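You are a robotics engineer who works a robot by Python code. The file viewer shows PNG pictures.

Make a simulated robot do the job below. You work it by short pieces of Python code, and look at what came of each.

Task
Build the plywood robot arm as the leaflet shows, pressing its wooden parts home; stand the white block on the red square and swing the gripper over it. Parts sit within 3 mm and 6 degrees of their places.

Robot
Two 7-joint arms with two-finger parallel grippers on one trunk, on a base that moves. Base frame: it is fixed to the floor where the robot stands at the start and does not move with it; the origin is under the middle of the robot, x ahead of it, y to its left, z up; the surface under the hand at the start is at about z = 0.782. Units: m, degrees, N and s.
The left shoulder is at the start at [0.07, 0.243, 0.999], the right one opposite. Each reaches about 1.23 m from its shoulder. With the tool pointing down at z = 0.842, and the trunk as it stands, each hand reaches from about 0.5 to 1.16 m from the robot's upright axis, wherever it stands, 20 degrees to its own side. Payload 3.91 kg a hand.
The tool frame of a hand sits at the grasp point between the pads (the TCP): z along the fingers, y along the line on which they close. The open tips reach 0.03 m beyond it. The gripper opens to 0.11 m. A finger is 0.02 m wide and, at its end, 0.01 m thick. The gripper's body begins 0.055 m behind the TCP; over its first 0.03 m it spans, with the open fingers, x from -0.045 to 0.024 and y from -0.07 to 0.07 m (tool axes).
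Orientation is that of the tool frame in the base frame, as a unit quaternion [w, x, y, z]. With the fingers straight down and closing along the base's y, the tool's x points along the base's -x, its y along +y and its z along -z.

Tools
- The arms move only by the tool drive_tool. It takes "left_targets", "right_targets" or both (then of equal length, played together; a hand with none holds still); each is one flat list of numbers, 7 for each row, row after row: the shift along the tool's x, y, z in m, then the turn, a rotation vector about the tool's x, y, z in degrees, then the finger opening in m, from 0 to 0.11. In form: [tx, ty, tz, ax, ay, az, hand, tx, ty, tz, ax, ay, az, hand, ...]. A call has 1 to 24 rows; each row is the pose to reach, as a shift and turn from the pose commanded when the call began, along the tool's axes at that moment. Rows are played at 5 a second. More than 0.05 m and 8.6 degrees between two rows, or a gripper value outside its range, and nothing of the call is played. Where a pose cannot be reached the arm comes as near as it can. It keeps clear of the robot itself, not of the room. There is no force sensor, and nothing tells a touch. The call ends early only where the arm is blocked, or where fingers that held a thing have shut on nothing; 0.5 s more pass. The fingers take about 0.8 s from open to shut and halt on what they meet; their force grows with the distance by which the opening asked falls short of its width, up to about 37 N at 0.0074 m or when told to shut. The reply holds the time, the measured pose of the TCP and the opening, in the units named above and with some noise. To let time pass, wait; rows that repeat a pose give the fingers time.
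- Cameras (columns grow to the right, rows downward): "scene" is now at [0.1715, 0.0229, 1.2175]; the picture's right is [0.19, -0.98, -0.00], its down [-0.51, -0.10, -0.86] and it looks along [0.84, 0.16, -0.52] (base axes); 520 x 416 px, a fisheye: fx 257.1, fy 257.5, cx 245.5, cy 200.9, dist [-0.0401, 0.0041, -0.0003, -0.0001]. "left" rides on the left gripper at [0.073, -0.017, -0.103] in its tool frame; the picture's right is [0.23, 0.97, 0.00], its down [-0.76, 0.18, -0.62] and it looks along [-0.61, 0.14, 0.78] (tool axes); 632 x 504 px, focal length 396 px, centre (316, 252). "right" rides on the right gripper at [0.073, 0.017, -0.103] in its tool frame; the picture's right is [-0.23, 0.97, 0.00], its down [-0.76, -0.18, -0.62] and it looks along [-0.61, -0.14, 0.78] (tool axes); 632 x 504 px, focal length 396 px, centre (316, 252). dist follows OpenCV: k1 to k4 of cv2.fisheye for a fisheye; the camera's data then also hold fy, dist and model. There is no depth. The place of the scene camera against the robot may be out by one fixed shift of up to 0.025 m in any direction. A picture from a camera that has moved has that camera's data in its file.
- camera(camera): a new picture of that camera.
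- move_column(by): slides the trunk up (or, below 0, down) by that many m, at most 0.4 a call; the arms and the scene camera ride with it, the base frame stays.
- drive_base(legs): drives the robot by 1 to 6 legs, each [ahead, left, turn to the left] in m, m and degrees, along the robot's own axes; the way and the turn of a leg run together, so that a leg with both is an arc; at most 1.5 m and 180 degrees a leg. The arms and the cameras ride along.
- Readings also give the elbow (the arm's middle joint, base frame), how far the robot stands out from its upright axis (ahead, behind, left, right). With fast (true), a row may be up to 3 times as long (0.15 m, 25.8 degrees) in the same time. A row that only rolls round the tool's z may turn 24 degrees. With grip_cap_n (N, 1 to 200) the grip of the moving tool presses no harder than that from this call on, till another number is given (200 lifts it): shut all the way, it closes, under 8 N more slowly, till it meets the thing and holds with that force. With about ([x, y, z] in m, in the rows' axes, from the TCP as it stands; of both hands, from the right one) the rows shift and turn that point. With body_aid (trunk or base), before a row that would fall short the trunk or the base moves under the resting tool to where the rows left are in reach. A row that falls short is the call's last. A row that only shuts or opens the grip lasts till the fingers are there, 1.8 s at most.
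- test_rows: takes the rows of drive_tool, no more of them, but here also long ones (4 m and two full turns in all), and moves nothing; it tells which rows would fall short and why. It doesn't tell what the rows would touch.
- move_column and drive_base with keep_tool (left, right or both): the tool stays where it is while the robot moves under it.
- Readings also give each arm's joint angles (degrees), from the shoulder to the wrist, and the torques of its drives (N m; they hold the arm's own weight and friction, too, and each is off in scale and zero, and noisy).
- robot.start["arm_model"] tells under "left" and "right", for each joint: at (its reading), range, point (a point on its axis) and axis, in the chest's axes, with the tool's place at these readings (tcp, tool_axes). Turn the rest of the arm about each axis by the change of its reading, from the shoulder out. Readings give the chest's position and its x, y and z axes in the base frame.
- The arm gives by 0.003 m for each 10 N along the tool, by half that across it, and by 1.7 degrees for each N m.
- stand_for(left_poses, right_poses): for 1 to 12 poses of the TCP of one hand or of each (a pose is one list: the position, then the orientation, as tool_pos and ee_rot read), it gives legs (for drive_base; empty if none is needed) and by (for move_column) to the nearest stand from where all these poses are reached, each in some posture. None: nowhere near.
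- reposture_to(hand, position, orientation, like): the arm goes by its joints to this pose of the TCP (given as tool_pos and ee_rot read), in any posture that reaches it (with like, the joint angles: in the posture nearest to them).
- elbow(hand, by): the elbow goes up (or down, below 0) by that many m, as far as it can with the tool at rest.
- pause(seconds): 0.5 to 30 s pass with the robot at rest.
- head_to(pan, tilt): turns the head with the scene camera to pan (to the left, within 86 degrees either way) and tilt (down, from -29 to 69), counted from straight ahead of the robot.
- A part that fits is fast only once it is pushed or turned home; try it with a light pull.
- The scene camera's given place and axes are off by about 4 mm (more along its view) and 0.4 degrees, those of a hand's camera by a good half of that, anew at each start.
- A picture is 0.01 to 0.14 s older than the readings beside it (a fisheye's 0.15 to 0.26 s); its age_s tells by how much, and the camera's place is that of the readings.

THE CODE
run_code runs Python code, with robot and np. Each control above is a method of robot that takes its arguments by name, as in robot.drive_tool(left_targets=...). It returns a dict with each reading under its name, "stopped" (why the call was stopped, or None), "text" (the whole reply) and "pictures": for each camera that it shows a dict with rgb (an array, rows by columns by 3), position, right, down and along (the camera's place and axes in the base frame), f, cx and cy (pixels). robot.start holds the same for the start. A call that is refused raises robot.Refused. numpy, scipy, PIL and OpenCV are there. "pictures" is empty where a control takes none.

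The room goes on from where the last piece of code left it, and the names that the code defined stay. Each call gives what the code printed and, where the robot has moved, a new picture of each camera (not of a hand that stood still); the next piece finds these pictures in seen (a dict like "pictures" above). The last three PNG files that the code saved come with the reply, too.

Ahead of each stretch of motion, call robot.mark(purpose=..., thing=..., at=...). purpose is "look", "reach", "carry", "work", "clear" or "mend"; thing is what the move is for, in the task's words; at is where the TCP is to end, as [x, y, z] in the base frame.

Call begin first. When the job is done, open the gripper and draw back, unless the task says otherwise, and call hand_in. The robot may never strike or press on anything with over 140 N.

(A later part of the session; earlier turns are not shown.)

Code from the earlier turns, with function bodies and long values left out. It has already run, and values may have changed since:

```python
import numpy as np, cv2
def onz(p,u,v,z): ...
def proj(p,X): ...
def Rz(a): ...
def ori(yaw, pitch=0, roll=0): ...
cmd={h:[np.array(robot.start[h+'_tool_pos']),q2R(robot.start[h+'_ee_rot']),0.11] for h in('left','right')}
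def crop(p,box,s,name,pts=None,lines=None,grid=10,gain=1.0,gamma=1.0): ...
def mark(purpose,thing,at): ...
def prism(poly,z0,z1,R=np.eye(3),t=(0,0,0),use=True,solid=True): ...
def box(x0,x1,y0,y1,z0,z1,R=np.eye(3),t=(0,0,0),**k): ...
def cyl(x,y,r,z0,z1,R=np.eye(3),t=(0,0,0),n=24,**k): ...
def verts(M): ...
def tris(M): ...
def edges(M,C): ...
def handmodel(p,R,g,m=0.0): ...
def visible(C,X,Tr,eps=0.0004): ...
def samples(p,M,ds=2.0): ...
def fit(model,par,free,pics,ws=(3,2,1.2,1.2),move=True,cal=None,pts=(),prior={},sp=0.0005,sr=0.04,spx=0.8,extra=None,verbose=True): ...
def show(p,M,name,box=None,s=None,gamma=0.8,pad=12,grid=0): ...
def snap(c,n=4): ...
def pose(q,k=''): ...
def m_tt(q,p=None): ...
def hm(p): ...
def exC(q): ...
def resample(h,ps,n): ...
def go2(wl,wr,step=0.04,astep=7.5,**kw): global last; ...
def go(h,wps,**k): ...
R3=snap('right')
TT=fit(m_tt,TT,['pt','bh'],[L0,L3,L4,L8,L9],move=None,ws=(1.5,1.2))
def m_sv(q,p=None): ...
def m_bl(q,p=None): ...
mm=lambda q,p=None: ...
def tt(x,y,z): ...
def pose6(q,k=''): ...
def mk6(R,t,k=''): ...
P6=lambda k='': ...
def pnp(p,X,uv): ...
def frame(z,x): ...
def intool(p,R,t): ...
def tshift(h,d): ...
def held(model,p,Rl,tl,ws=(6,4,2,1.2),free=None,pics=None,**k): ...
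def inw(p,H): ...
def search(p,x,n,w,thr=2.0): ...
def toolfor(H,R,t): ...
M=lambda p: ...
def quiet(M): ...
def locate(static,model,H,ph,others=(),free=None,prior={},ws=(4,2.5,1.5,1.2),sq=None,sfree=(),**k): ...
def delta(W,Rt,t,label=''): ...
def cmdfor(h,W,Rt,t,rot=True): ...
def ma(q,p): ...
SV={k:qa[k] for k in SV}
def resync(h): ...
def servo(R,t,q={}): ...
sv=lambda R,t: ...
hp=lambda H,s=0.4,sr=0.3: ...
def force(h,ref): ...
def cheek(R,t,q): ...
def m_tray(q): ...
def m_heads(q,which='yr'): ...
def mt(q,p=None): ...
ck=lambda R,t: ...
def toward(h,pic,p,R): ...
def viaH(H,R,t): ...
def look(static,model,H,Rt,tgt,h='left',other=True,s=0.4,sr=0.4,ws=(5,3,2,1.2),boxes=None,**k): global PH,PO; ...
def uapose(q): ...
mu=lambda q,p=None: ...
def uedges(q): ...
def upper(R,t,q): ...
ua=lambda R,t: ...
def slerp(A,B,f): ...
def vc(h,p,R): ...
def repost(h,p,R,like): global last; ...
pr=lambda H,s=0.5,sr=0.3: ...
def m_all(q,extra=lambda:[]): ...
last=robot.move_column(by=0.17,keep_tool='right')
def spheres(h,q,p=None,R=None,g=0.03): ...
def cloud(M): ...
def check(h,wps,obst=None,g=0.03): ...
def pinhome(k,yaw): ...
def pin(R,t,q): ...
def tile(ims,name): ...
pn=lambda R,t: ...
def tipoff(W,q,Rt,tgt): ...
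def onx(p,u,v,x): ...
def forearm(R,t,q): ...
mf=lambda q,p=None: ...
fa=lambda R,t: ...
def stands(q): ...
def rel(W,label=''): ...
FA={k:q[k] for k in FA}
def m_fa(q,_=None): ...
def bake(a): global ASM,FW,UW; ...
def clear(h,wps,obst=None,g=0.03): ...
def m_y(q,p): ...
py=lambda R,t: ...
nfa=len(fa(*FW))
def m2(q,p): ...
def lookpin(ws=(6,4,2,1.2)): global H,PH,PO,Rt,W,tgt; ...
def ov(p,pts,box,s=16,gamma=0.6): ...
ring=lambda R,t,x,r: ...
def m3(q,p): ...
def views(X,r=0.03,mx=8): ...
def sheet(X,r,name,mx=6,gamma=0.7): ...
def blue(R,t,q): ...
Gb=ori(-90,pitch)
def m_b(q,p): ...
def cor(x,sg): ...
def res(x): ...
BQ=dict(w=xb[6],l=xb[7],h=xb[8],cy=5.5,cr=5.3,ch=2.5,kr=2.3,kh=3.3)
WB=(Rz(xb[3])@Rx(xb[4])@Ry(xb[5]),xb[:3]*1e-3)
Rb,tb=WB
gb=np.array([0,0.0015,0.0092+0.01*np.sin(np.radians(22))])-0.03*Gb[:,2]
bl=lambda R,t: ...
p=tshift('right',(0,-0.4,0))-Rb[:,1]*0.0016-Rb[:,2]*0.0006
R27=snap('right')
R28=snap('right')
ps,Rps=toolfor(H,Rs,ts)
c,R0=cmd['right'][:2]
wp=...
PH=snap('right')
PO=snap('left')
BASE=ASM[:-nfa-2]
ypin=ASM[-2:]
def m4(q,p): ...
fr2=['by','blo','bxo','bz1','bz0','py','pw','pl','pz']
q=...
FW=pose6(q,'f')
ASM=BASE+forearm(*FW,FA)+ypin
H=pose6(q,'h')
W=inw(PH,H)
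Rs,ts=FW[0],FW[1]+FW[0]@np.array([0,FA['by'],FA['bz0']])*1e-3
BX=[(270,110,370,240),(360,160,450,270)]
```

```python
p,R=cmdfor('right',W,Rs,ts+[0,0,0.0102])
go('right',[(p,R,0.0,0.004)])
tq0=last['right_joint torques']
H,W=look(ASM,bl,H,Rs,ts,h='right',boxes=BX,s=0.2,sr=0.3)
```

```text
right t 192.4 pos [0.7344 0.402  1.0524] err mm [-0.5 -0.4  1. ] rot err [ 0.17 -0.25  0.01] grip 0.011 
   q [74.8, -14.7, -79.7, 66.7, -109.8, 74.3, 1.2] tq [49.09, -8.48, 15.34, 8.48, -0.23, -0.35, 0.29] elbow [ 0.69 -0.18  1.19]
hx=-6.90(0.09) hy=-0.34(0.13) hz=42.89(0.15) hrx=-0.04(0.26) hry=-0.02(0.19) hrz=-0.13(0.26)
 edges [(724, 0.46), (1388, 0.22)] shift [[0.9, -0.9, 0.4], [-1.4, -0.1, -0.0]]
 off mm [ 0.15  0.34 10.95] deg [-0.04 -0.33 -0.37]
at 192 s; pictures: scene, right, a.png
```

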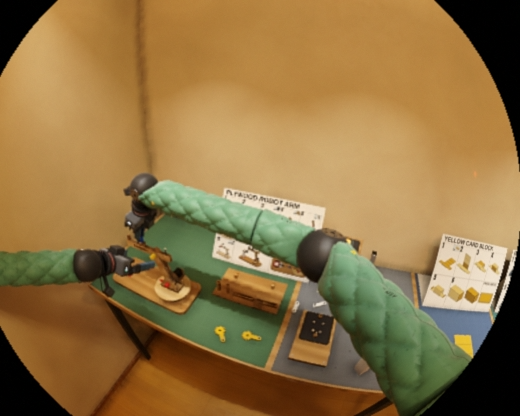

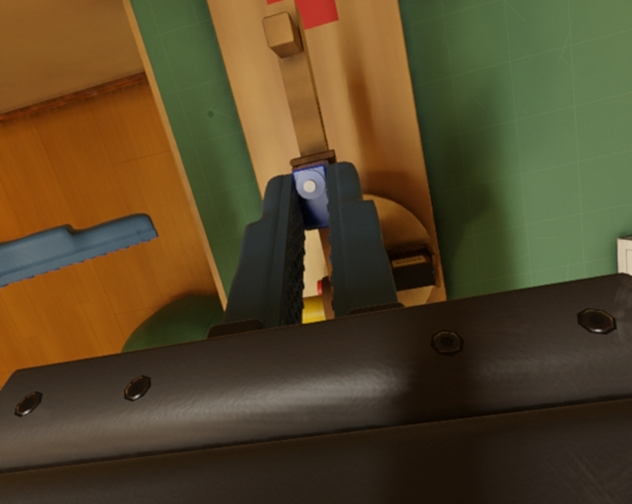

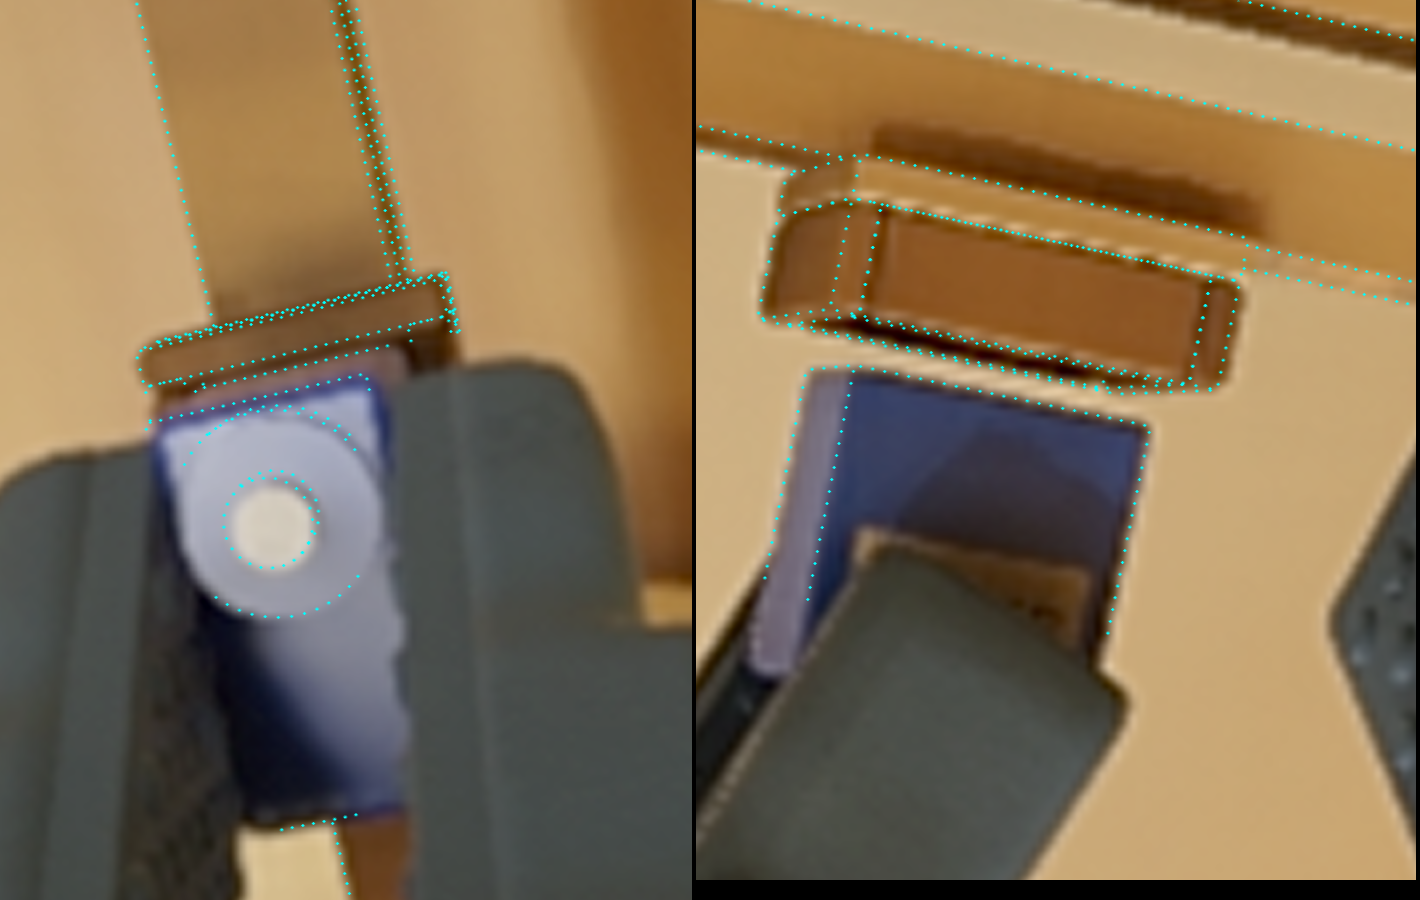

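```python
p,R=cmdfor('right',W,Rs,ts+[-0.0003,0,0],rot=False)
go('right',[(p+[0,0,0.009],R,0.0),(p+[0,0,0.0035],R,0.0,0.0015)])
print(force('right',tq0))
H,W=look(ASM,bl,H,Rs,ts,h='right',boxes=BX,s=0.2,sr=0.3)
```

```text
right t 193.6 pos [0.7351 0.4009 1.0441] err mm [ 0.6 -1.2  0.2] rot err [ 0.15 -0.28  0.06] grip 0.011 
   q [74.4, -14.8, -80.1, 66.5, -110.0, 73.8, 1.1] tq [48.74, -9.07, 16.37, 7.32, -0.26, -0.4, 0.41] elbow [ 0.69 -0.18  1.19]
[-0.7 -0.4 -0.2]
hx=-7.01(0.11) hy=-0.40(0.13) hz=42.79(0.18) hrx=0.02(0.27) hry=0.04(0.22) hrz=0.01(0.27)
 edges [(733, 0.42), (1312, 0.24)] shift [[-0.5, -0.3, 2.4], [-1.4, -0.1, -0.1]]
 off mm [-0.16  0.34  4.05] deg [ 0.   -0.33 -0.34]
at 194 s; pictures: scene, right, a.png
```

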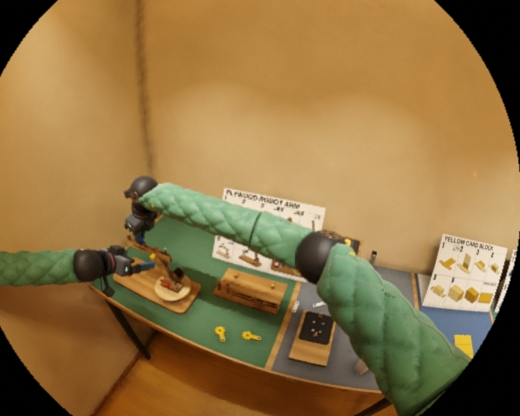

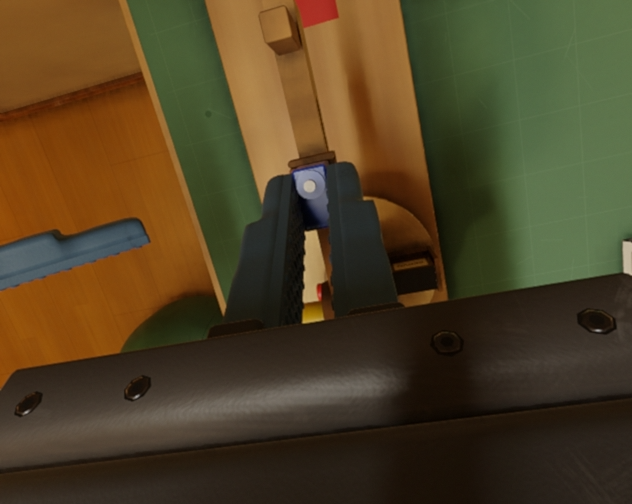

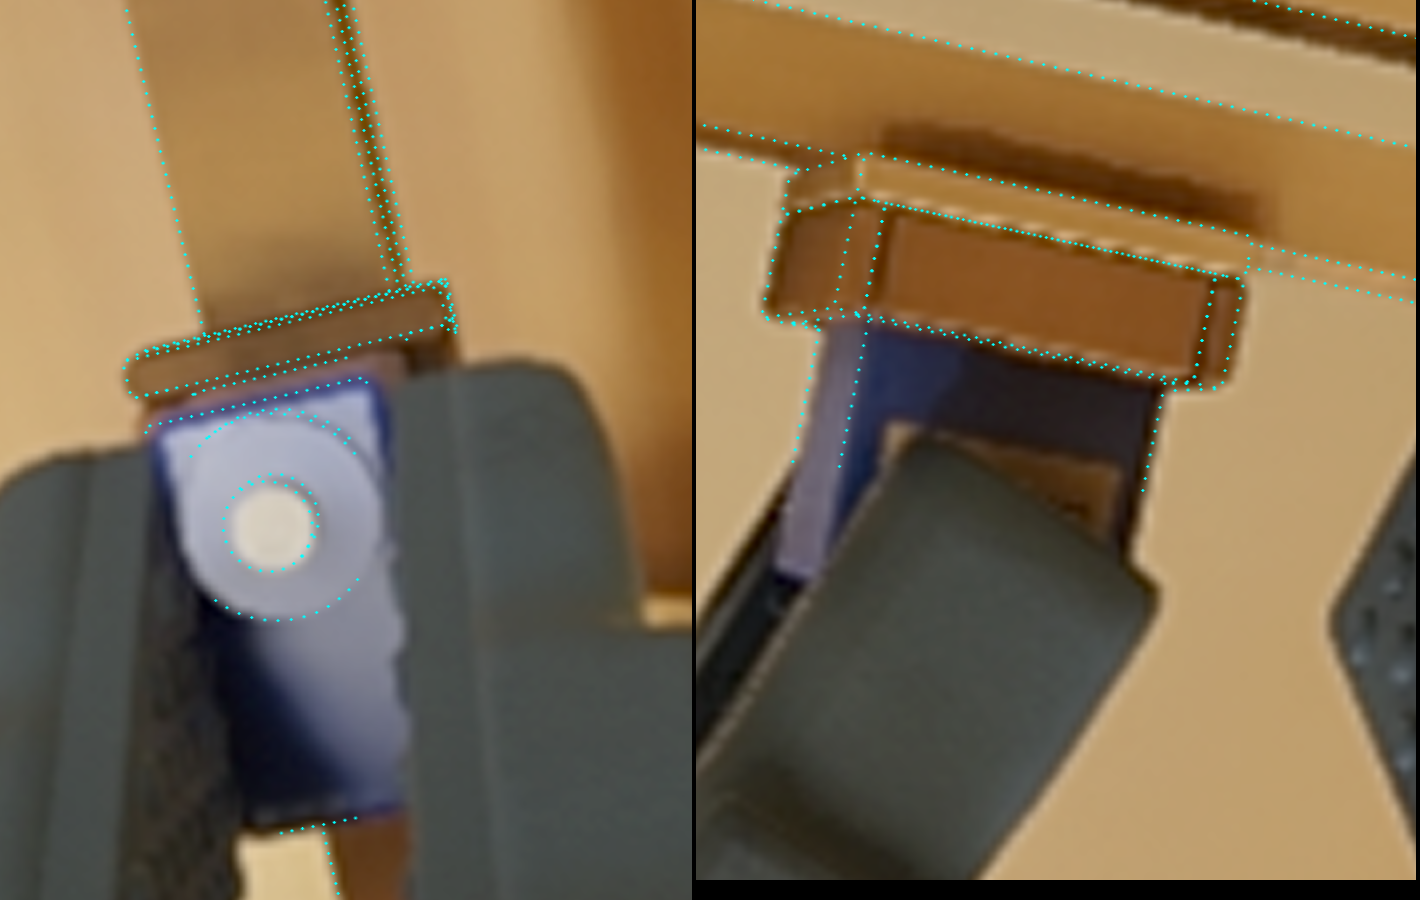

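```python
c=cmd['right'][0]
go('right',[(c+[0,-0.0002,-0.0062],None,0.0,0.0013)])
print(force('right',tq0))
H,W=look(ASM,bl,H,Rs,ts,h='right',boxes=BX,s=0.2,sr=0.3)
sheet((0.721,-0.487,0.795),0.035,'b.png',mx=3)
```

```text
right t 194.8 pos [0.7346 0.402  1.0422] err mm [0.1 0.1 4.5] rot err [ 0.45 -0.29 -0.04] grip 0.011 
   q [74.1, -14.7, -80.2, 66.5, -110.2, 73.3, 1.0] tq [45.68, -8.23, 12.8, 4.98, -0.15, 0.39, 0.34] elbow [ 0.69 -0.18  1.19]
[-0.6  1.1  6.3]
hx=-7.16(0.11) hy=-0.42(0.13) hz=42.72(0.18) hrx=0.01(0.27) hry=0.23(0.22) hrz=0.02(0.27)
 edges [(709, 0.39), (1298, 0.22)] shift [[-0.6, -1.0, 0.4], [-0.7, -0.5, 0.6]]
 off mm [-0.57  0.36 -0.01] deg [ 0.56 -0.36 -0.42]
[(0.304, 'R2', 14, 18), (0.304, 'R4', 454, 269), (0.386, 'R3', 253, 241)]
at 195 s; pictures: scene, right, a.png, b.png
```

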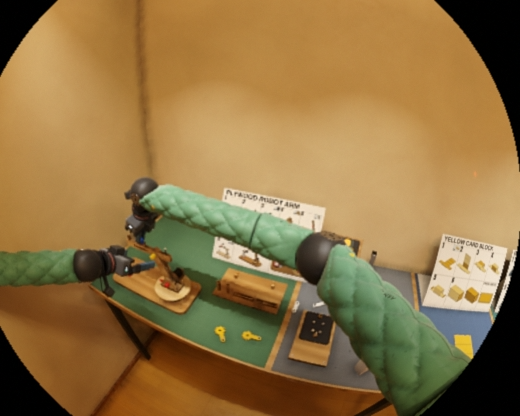

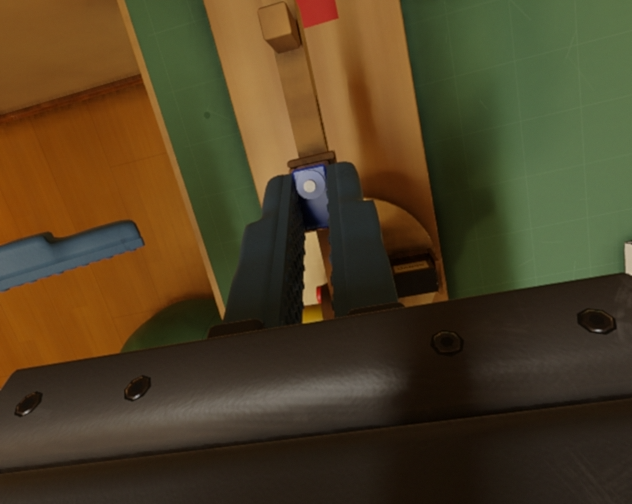

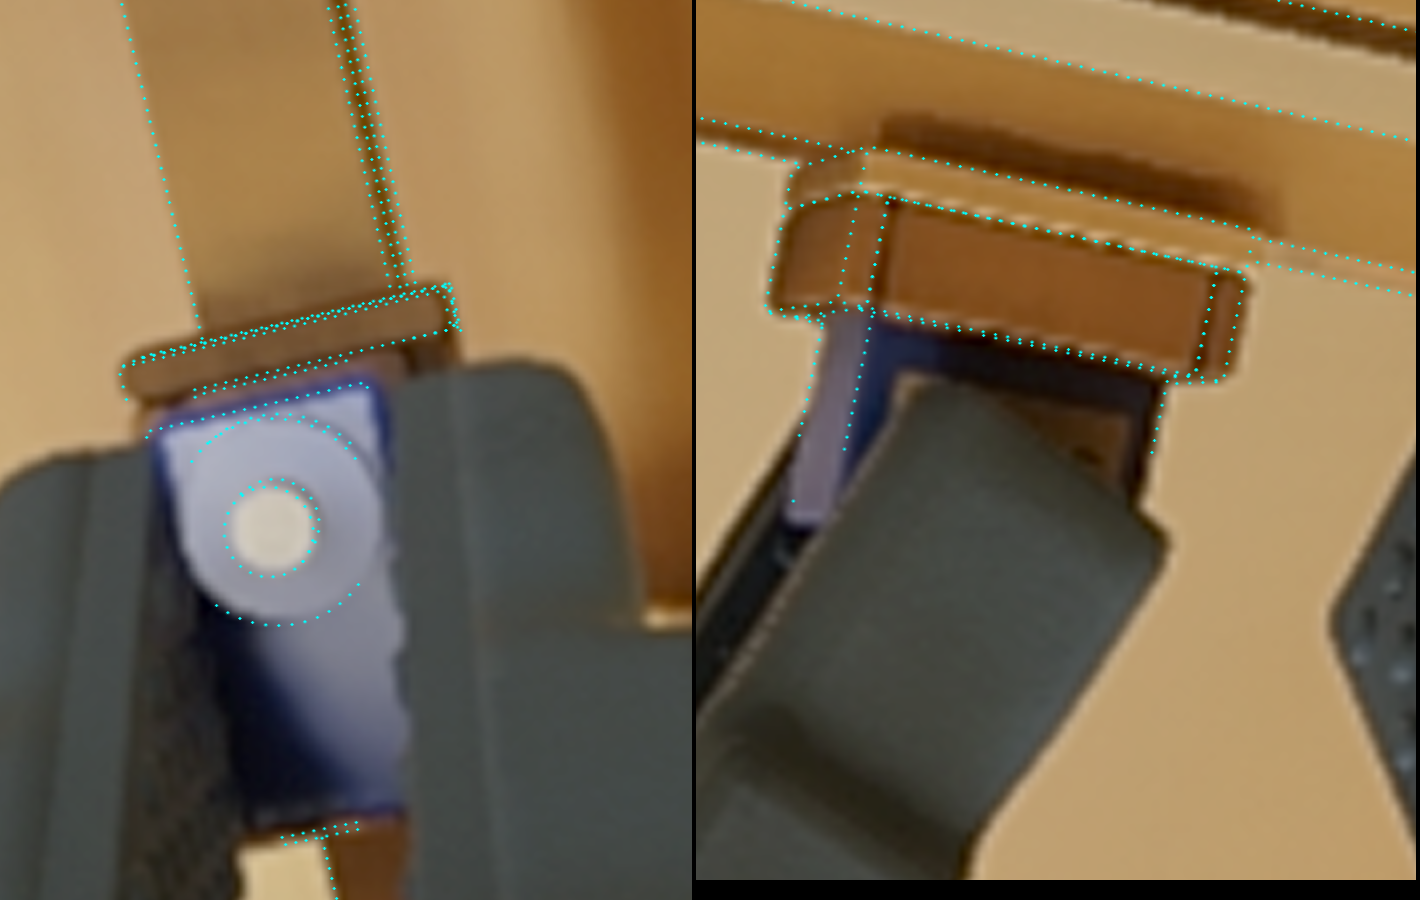

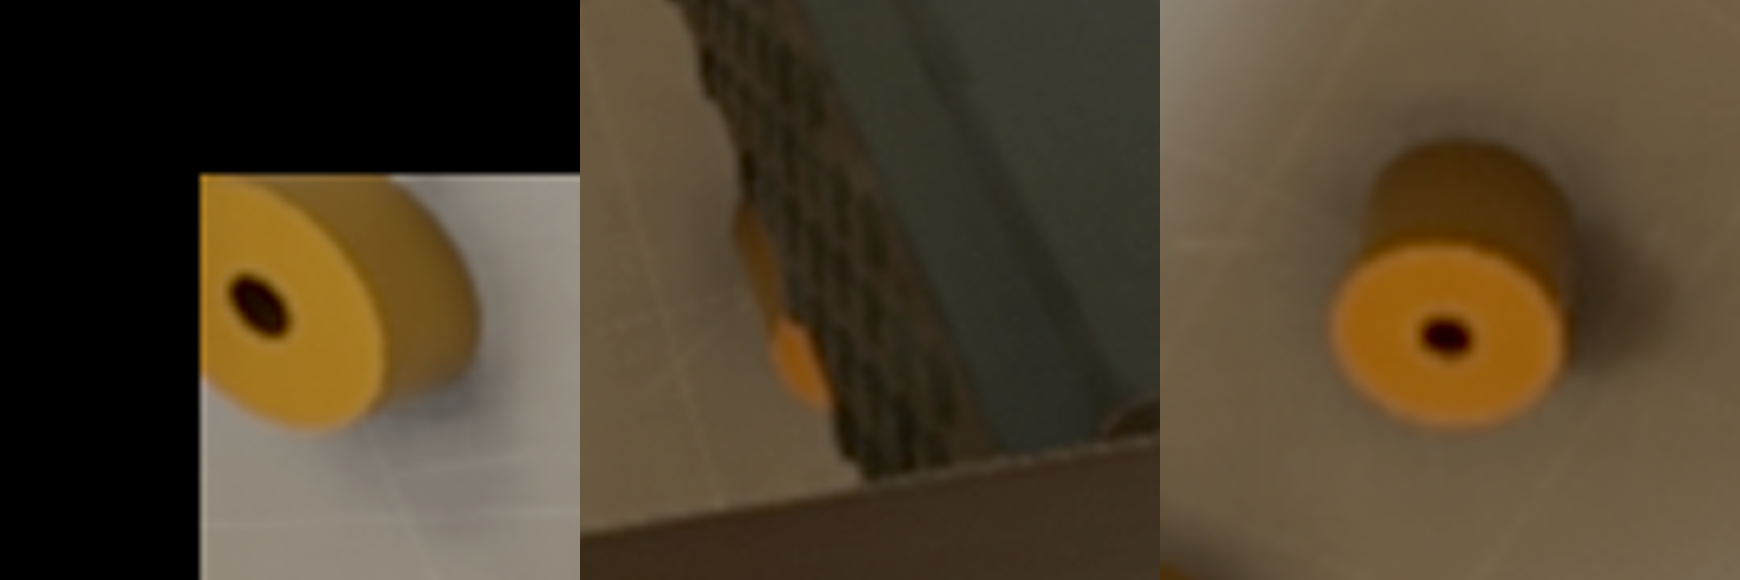

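```python
c=cmd['right'][0]+[0,0,0.0018]
mark('clear','blue servo',c+[0,-0.02,0.05])
go('right',[(c,None,0.0),(None,None,0.028),(c+[0,-0.006,0.025],None,0.035,0.013),(c+[0,-0.025,0.05],None,0.04)])
PH=snap('right'); PO=snap('left')
q=fit(lambda q,p:m_all(q)+bl(*pose6(q,'s')),{**mk6(Rs,ts,'s'),'a':TT['a']},P6('s')+['a'],[PH,PO],ws=(4,3,2,1.2),prior=dict(srx=(0,2),sry=(0,2),srz=(0,2)))
WS=pose6(q,'s'); bake(q['a']); Rs,ts=FW[0],FW[1]+FW[0]@np.array([0,FA['by'],FA['bz0']])*1e-3; delta(WS,Rs,ts); ASM=ASM+bl(*WS)
tile([show(p,ASM,None,gamma=0.7,box=b) for p,b in zip((PH,PO),[(250,0,400,250),BX[1]])],'a.png'); PTOP2=PH
wt=lambda R,t,q:[cyl(0,0,q['r'],0,q['h'],R,t),cyl(0,0,q['ri'],q['h']-0.01,q['h'],R,t,n=16,solid=False)]
X=onz(R3,253-35+(1447-1160)/8.29-.5,241-35+337/8.29-.5,0.805); print(X)
WT=fit(lambda q,p:wt(*pose(q),q),dict(x=X[0]*1e3,y=X[1]*1e3,z=783.3,a=0,r=13.5,h=22,ri=3.3),['x','y','r','h','ri'],[R3],ws=(3,2,1.2),move=False)
show(R3,wt(*pose(WT),WT),'b.png')
```

```text
right t 196.6 pos [0.7352 0.3776 1.0889] err mm [ 0.7  0.7 -0.6] rot err [ 0.1   0.04 -0.02] grip 0.04 
   q [76.1, -12.1, -77.7, 71.4, -108.9, 77.1, 2.8] tq [49.79, -9.22, 16.31, 6.12, -0.12, -0.47, 0.31] elbow [ 0.7 -0.2  1.2]
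sx=734.46(0.12) sy=410.43(0.19) sz=1002.39(0.10) srx=0.90(0.56) sry=-1.56(0.29) srz=-0.29(0.46) a=-1.08(0.04)
 edges [(1311, 0.3), (1361, 0.22)] shift [[0.2, -0.8, 0.9], [-0.7, -0.9, 0.6]]
 off mm [0.2  0.83 1.69] deg [ 0.9  -1.57 -0.01]
[ 0.7197 -0.4849  0.805 ]
x=719.91(0.19) y=-485.43(0.45) r=13.14(0.18) h=21.09(0.64) ri=2.52(0.16)
 edges [(76, 0.08)] shift []
at 197 s; pictures: scene, right, a.png, b.png
```

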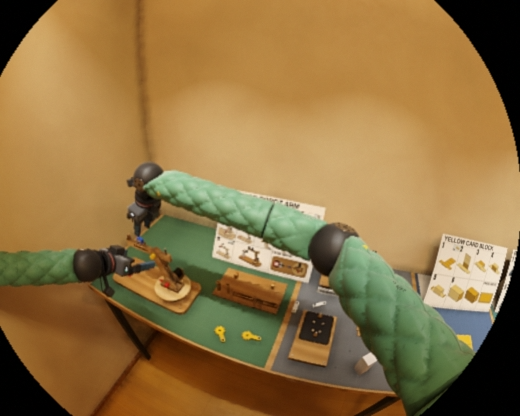

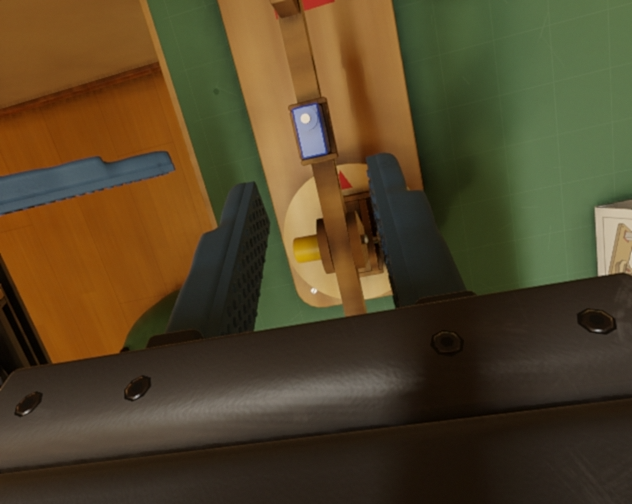

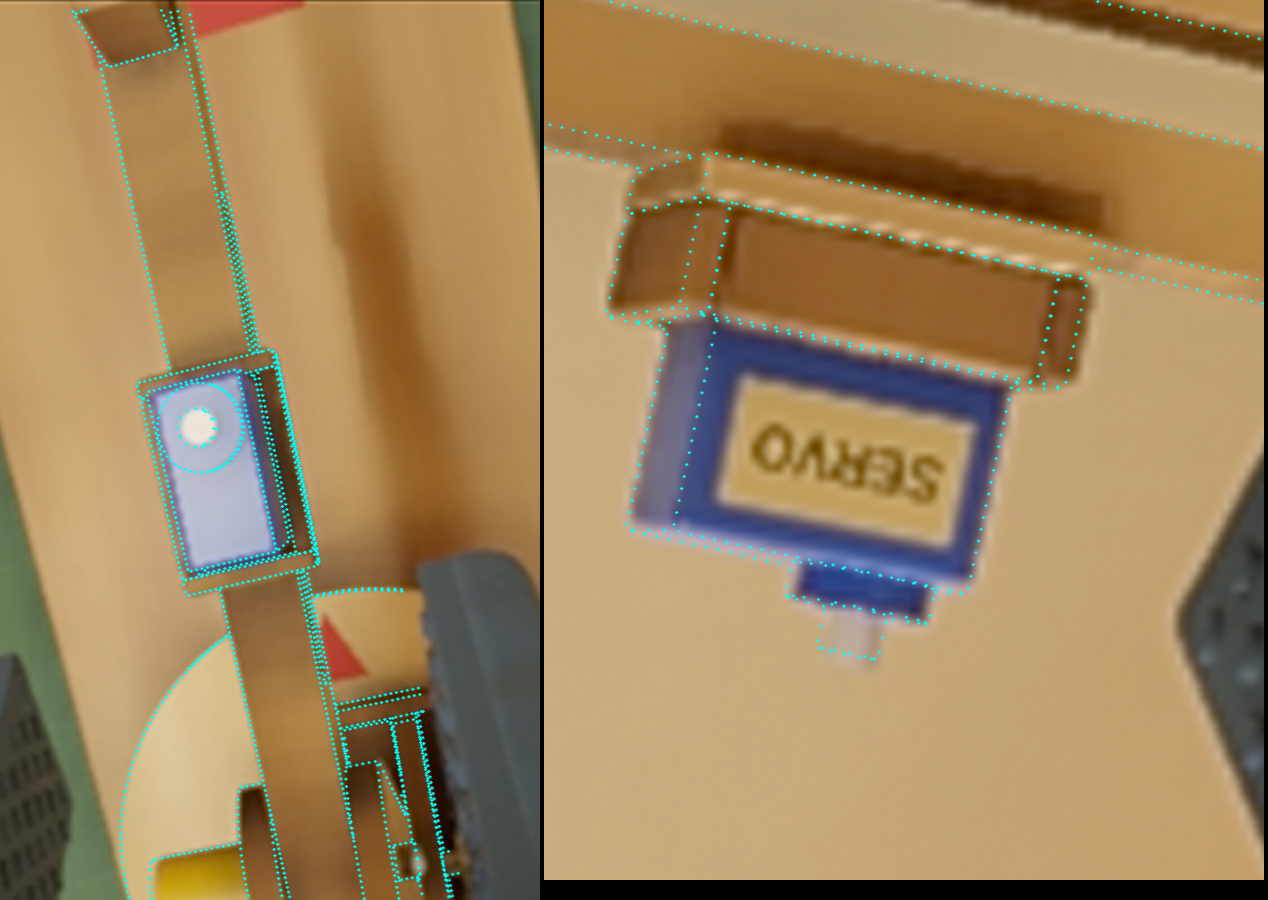

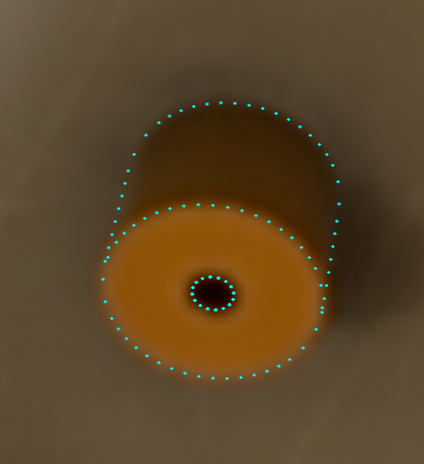

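```python
Gw=ori(-90,-18); gw=np.array([0,0.002,0.004+0.01*np.sin(np.radians(18))])-0.03*Gw[:,2]
Rw,tw=Rz(-40),pose(WT)[1]; pg,Rg=tw+Rw@gw,Rw@Gw
c,R0=cmd['right'][:2]
wp=[(np.array([0.737,0.24,1.095]),slerp(R0,Rg,0.15),0.045),(np.array([0.73,-0.1,1.04]),slerp(R0,Rg,0.6),0.05),(np.array([0.718,-0.43,0.95]),Rg,0.05),(pg+[0,0.005,0.08],Rg,0.05,0.03),(pg+[-0.002,0,0.032],Rg,0.05,0.025)]
OBS=ASM+m_bl(SV)
check('right',wp,obst=OBS,g=0.05)
assert clear('right',wp[:],OBS,0.05)>0.015
mark('reach','weight',pg)
go('right',wp,step=0.046)
R29=snap('right')
WT=fit(lambda q,p:wt(*pose(q),q),dict(WT,ri=3.2),['x','y'],[R29],ws=(10,6,3,2),move=False)
WT=fit(lambda q,p:wt(*pose(q),q),WT,['x','y','r','ri'],[R29],ws=(2,1.2),move=False)
show(R29,wt(*pose(WT),WT),'a.png',pad=40)
```

```text
q [  74.    2.  -77.   91. -110.   80.   13.] e 0.000 elbow [ 0.74 -0.32  1.18] other 0.05 finger finger | model 0.045 finger
q [  66.   38.  -76.  124. -115.   81.   28.] e 0.000 elbow [ 0.7  -0.65  1.15] other 0.072 finger finger | model 0.075 finger
q [  54.   76.  -77.  132. -117.   62.   20.] e 0.000 elbow [ 0.47 -0.92  1.23] other 0.371 finger finger | model 0.059 finger
q [  50.   80.  -79.  129. -119.   54.   15.] e 0.000 elbow [ 0.43 -0.93  1.25] other 0.687 cam finger | model 0.041 finger
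q [  47.   79.  -81.  126. -122.   51.   15.] e 0.000 elbow [ 0.44 -0.93  1.23] other 0.724 cam finger | model 0.043 finger
every row is in reach
right t 202.5 pos [ 0.7123 -0.4903  0.8493] err mm [-1.   0.7 -1.7] rot err [0.1  0.33 0.07] grip 0.0483 
   q [45.8, 78.7, -79.7, 126.8, -122.8, 51.6, 15.8] tq [21.37, 24.19, 13.89, 8.68, -0.19, -0.25, 0.36] elbow [ 0.43 -0.93  1.22]
x=719.65(0.05) y=-486.68(0.05)
 edges [(156, 0.41)] shift []
x=719.60(0.04) y=-486.68(0.04) r=13.33(0.04) ri=3.18(0.06)
 edges [(157, 0.11)] shift []
at 203 s; pictures: scene, right, a.png
```

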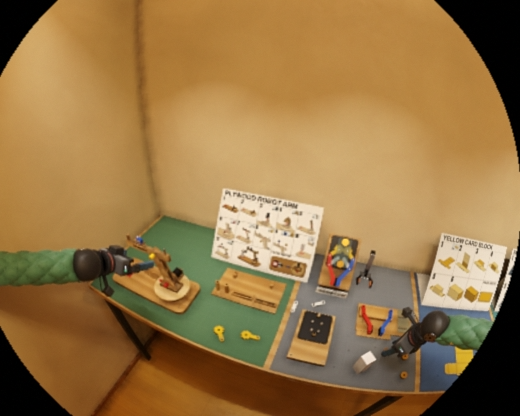

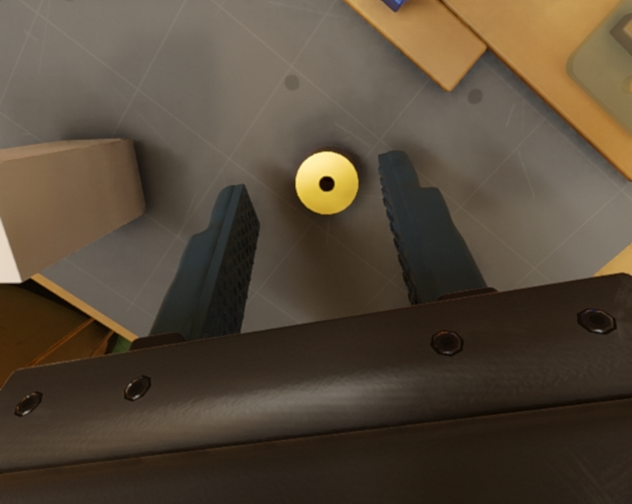

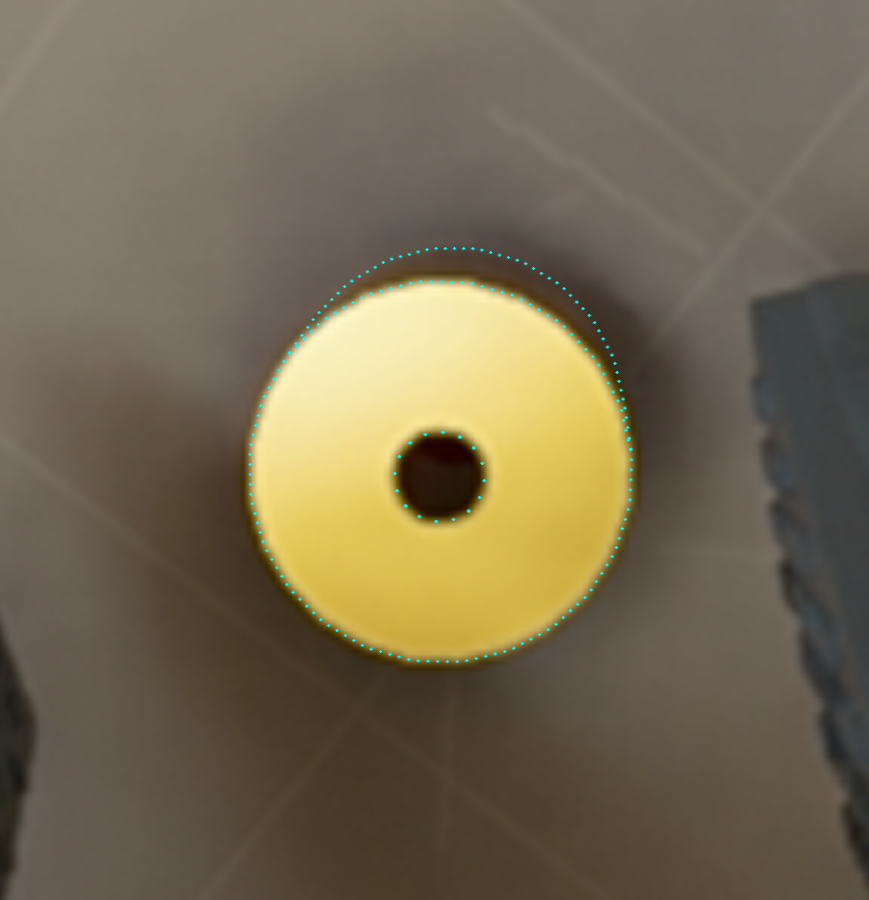

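```python
tw=pose(WT)[1]; pg,Rg=tw+Rw@gw,Rw@Gw
p,R=toward('right',R29,pg,Rg); p[2]-=0.0007
go('right',[(p+[0,0,0.018],R,0.046),(p,R,0.04,0.009),(None,None,0.0)])
R30=snap('right')
W2=fit(lambda q,p:wt(*pose(q),q),dict(WT),['x','y'],[R30],ws=(8,5,3,2),move=False)
H=intool(R30,Rw,pose(W2)[1]); print(H[1]*1e3,Gw.T@(-gw)*1e3)
show(R30,wt(*pose(W2),W2),'a.png',pad=40)
```

```text
right t 204.0 pos [ 0.7191 -0.491   0.8192] err mm [ 3.2  1.4 -0. ] rot err [-0.11  0.24  0.24] grip 0.0236 
   q [44.1, 77.0, -80.3, 124.3, -125.3, 50.0, 16.1] tq [21.41, 24.88, 12.69, 7.42, -0.04, -0.3, 0.2] elbow [ 0.44 -0.93  1.21]
x=722.09(0.05) y=-487.64(0.05)
 edges [(120, 0.27)] shift []
[-6.1612 -0.1559 36.2639] [-4.0931 -0.     36.1251]
at 204 s; pictures: scene, right, a.png
```

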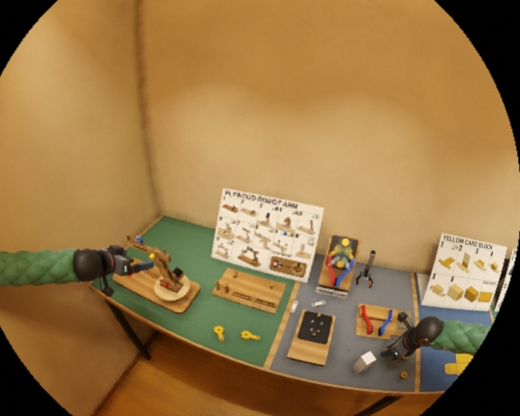

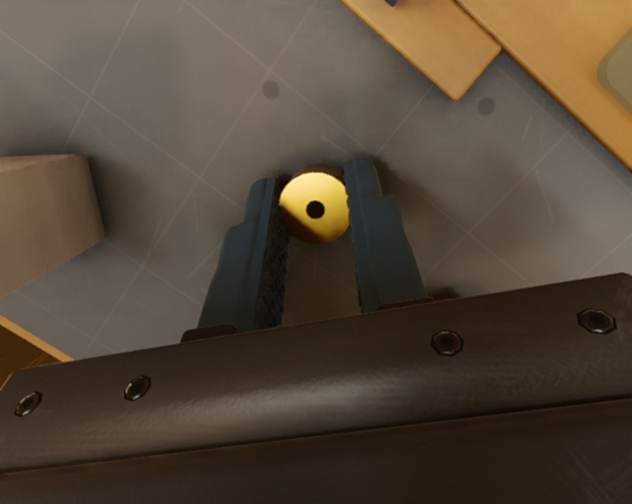

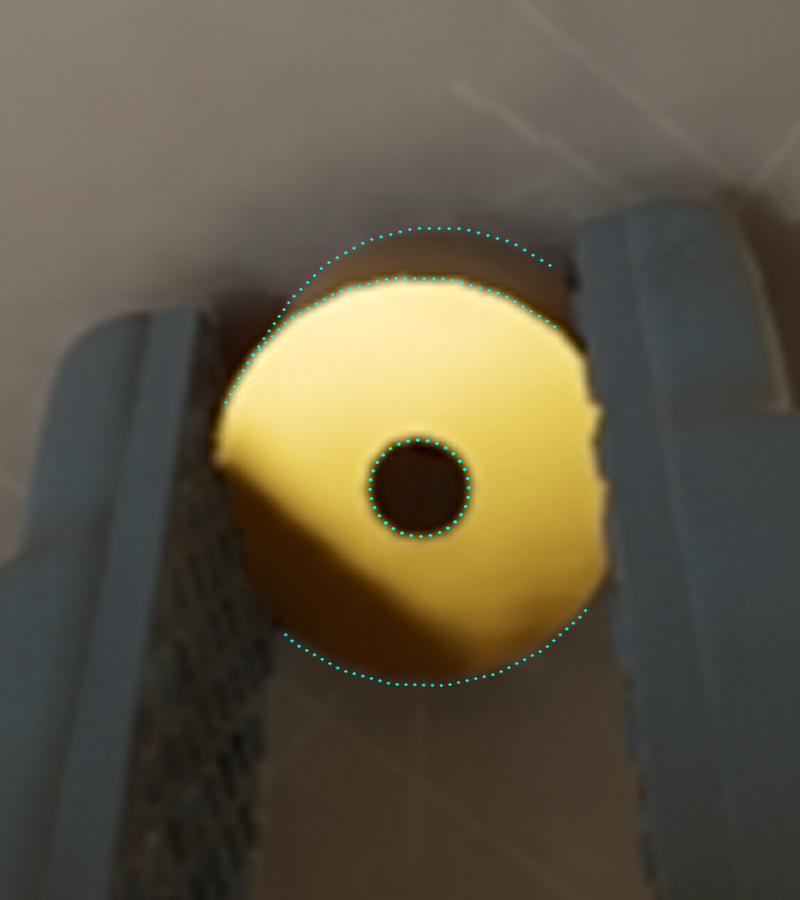

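```python
sheet((1.0,-0.37,0.82),0.09,'a.png',mx=3)
S4=snap('scene'); crop(S4,(320,225,410,305),9,'b.png')
R0=cmd['right'][1]
for p_,yaw in [((0.76,-0.36,0.96),-125),((0.79,-0.33,0.98),-122),((0.8,-0.25,1.02),-118),((0.77,-0.2,1.04),-115)]:
    v=vc('right',np.array(p_),ori(yaw,-18)); print(p_,proj(v,np.array([[0.95,-0.37,0.79],[1.05,-0.39,0.79],[1.05,-0.39,0.88]])).round().tolist())
```

```text
[(0.455, 'R2', 225, 296), (0.952, 'L12', 351, 320), (0.952, 'L9', 351, 320)]
(0.76, -0.36, 0.96) [[569.0, -70.0], [762.0, -218.0], [1056.0, -443.0]]
(0.79, -0.33, 0.98) [[546.0, 33.0], [711.0, -73.0], [907.0, -167.0]]
(0.8, -0.25, 1.02) [[566.0, 146.0], [701.0, 80.0], [838.0, 72.0]]
(0.77, -0.2, 1.04) [[610.0, 180.0], [738.0, 128.0], [872.0, 137.0]]
at 204 s; pictures: a.png, b.png
```

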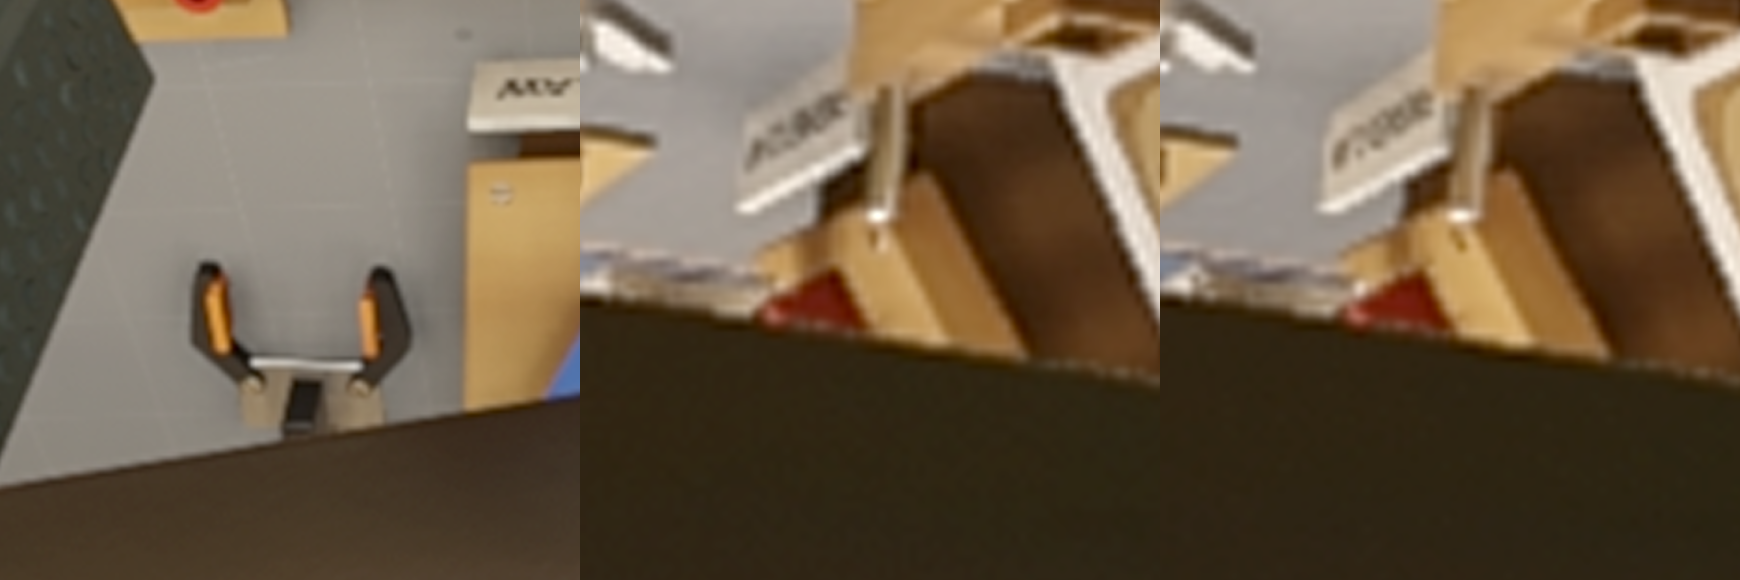

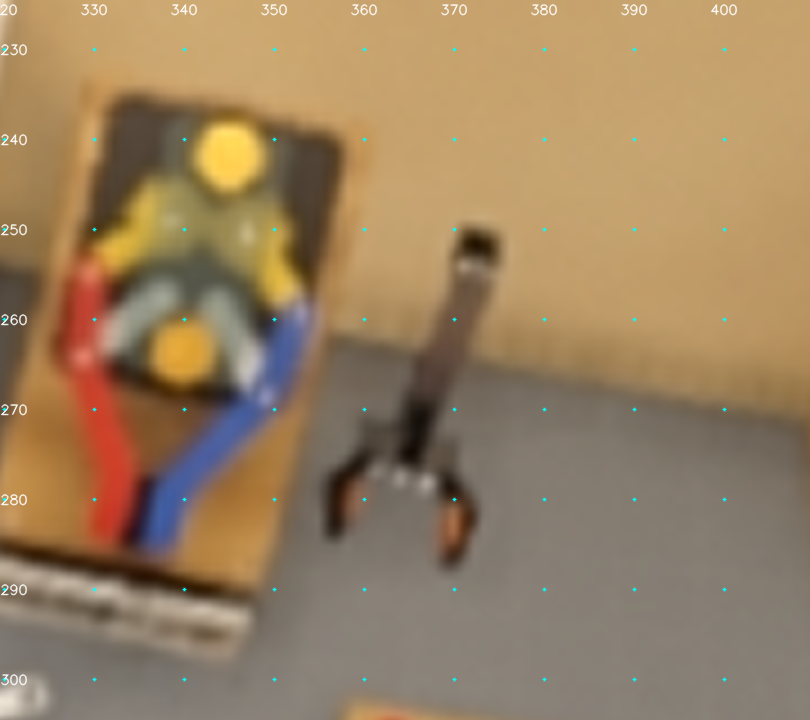

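```python
WQ=dict(r=13.4,h=21.5,ri=3.2); wm=lambda R,t:wt(R,t,WQ)
Rs,ts=FW[0],FW[1]+FW[0]@np.array([0,FA['gy'],FA['fz1']])*1e-3
ps,Rps=toolfor(H,Rs,ts); c,R0=cmd['right'][:2]
wp=[(c+[0,0,0.025],None,0.0,0.013),(c+[0.005,0.01,0.09],None,0.0),(np.array([0.725,-0.40,0.965]),slerp(R0,Rps,0.1),0.0),(np.array([0.73,-0.08,1.045]),slerp(R0,Rps,0.55),0.0),(np.array([0.731,0.2,1.085]),Rps,0.0),(ps+[0,-0.012,0.048],Rps,0.0,0.03),(ps+[0,0.001,0.036],Rps,0.0,0.012)]
print(ps,clear('right',wp,OBS,0.026))
mark('carry','weight',ps)
go('right',wp,step=0.044)
PH=snap('right'); PO=snap('left')
q=fit(lambda q,p:m_all(q)+quiet(wm(*inw(PH,H))),dict(a=TT['a']),['a'],[PH,PO],ws=(10,6,3,2,1.2))
W=inw(PH,H); delta(W,Rs,ts)
BX=[(220,0,420,330),(140,120,260,270)]
tile([show(p,ASM+wm(*W),None,gamma=0.7,box=b) for p,b in zip((PH,PO),BX)],'a.png')
```

```text
[0.7331 0.291  1.0339] 0.020498798344205163
right t 210.9 pos [0.7326 0.2947 1.072 ] err mm [-0.5  2.8  2.1] rot err [ 0.1  -0.02  0.19] grip 0.0233 
   q [75.1, -4.1, -79.0, 82.6, -108.5, 81.3, 5.0] tq [49.61, -6.96, 18.48, 6.29, -0.13, -0.25, 0.37] elbow [ 0.73 -0.27  1.19]
a=-0.99(0.05)
 edges [(1102, 0.36), (1368, 0.2)] shift [[1.1, -1.4, 0.7], [-0.2, -0.2, -0.0]]
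 off mm [ 0.71  2.54 39.08] deg [ 0.05 -0.04  0.23]
at 211 s; pictures: scene, right, a.png
```

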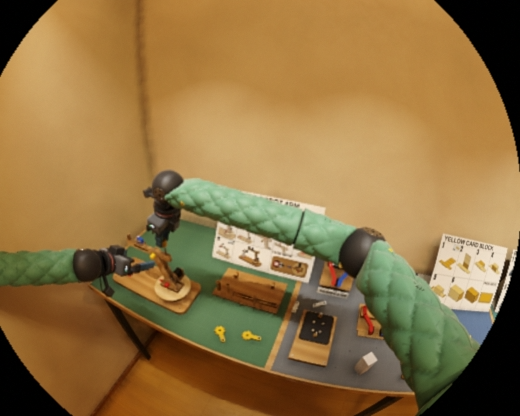

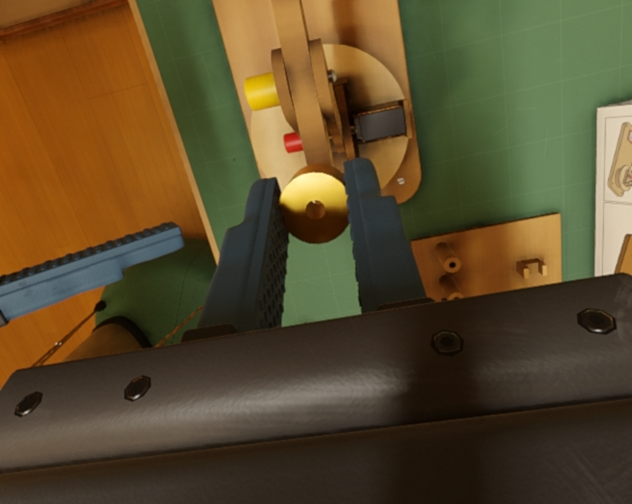

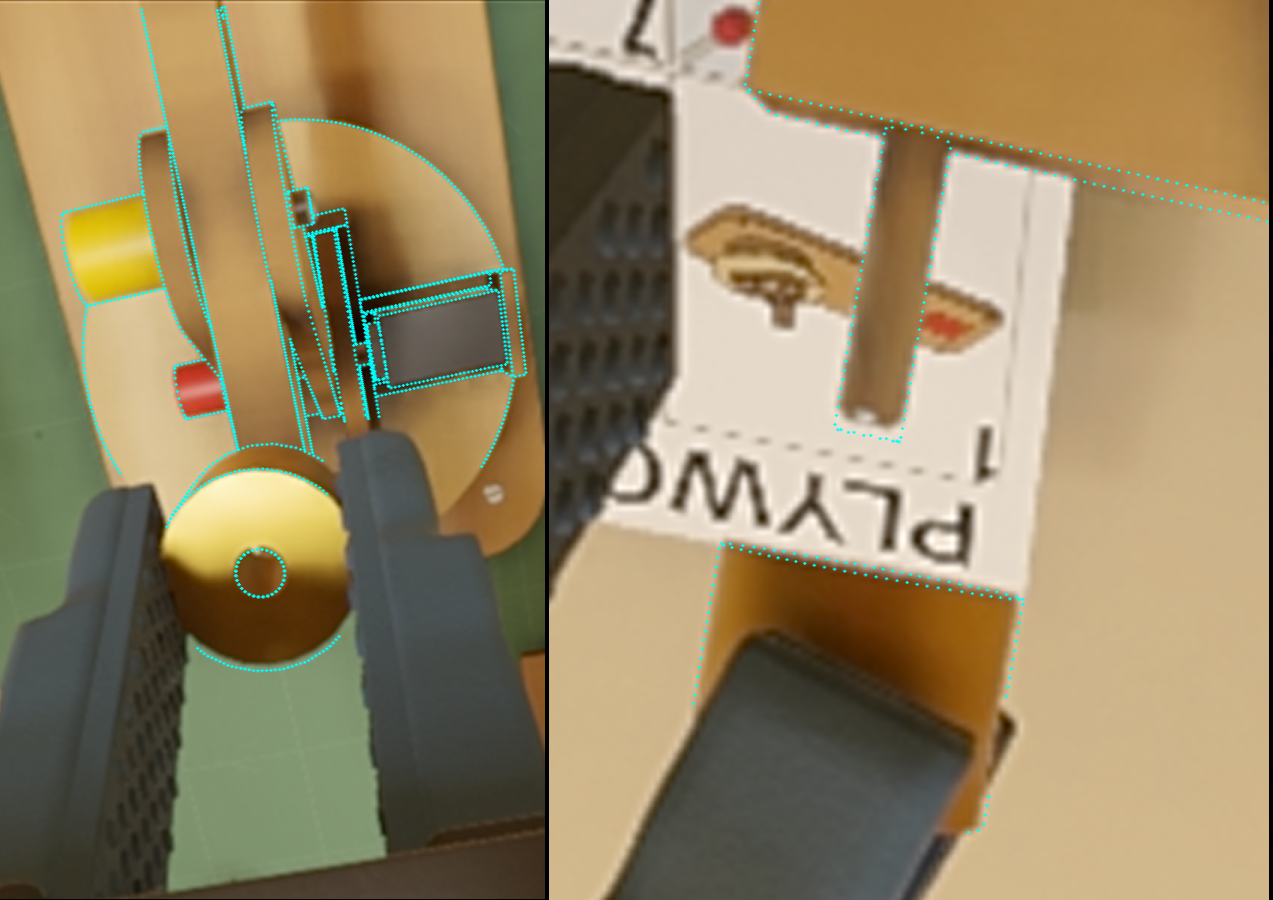

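```python
WQ['r']=13.05
H,W=look(ASM,wm,H,Rs,ts,h='right',boxes=BX,s=0.4,sr=0.5,ws=(4,2,1.2,1.2))
p,R=cmdfor('right',W,Rs,ts+[0,0,0.028],rot=False)
go('right',[(p,R,0.0,0.005)])
tq0=last['right_joint torques']
BX=[(250,30,400,260),(150,130,250,250)]
H,W=look(ASM,wm,H,Rs,ts,h='right',boxes=BX,s=0.2,sr=0.3)
```

```text
hx=-6.22(0.11) hy=0.09(0.12) hz=36.76(0.20) hrx=-0.43(0.33) hry=-0.40(0.22) hrz=-0.16(0.48)
 edges [(1218, 0.34), (1431, 0.21)] shift [[1.2, -1.6, 0.9], [-0.0, -0.2, 0.0]]
 off mm [ 1.02  2.43 38.73] deg [-0.32 -0.48  0.24]
right t 211.9 pos [0.733 0.29  1.06 ] err mm [0.9 0.4 0.8] rot err [ 0.04 -0.02  0.3 ] grip 0.0233 
   q [74.4, -3.5, -79.6, 83.2, -109.0, 80.7, 5.0] tq [49.84, -6.94, 17.53, 6.1, -0.1, -0.26, 0.29] elbow [ 0.73 -0.27  1.18]
hx=-6.34(0.09) hy=0.07(0.10) hz=36.92(0.14) hrx=0.07(0.25) hry=-0.05(0.19) hrz=0.01(0.29)
 edges [(1263, 0.36), (1402, 0.22)] shift [[1.6, -0.1, 0.2], [-0.0, -0.2, -0.1]]
 off mm [ 0.59 -2.03 26.36] deg [-0.37 -0.38  0.32]
at 212 s; pictures: scene, right, a.png
```

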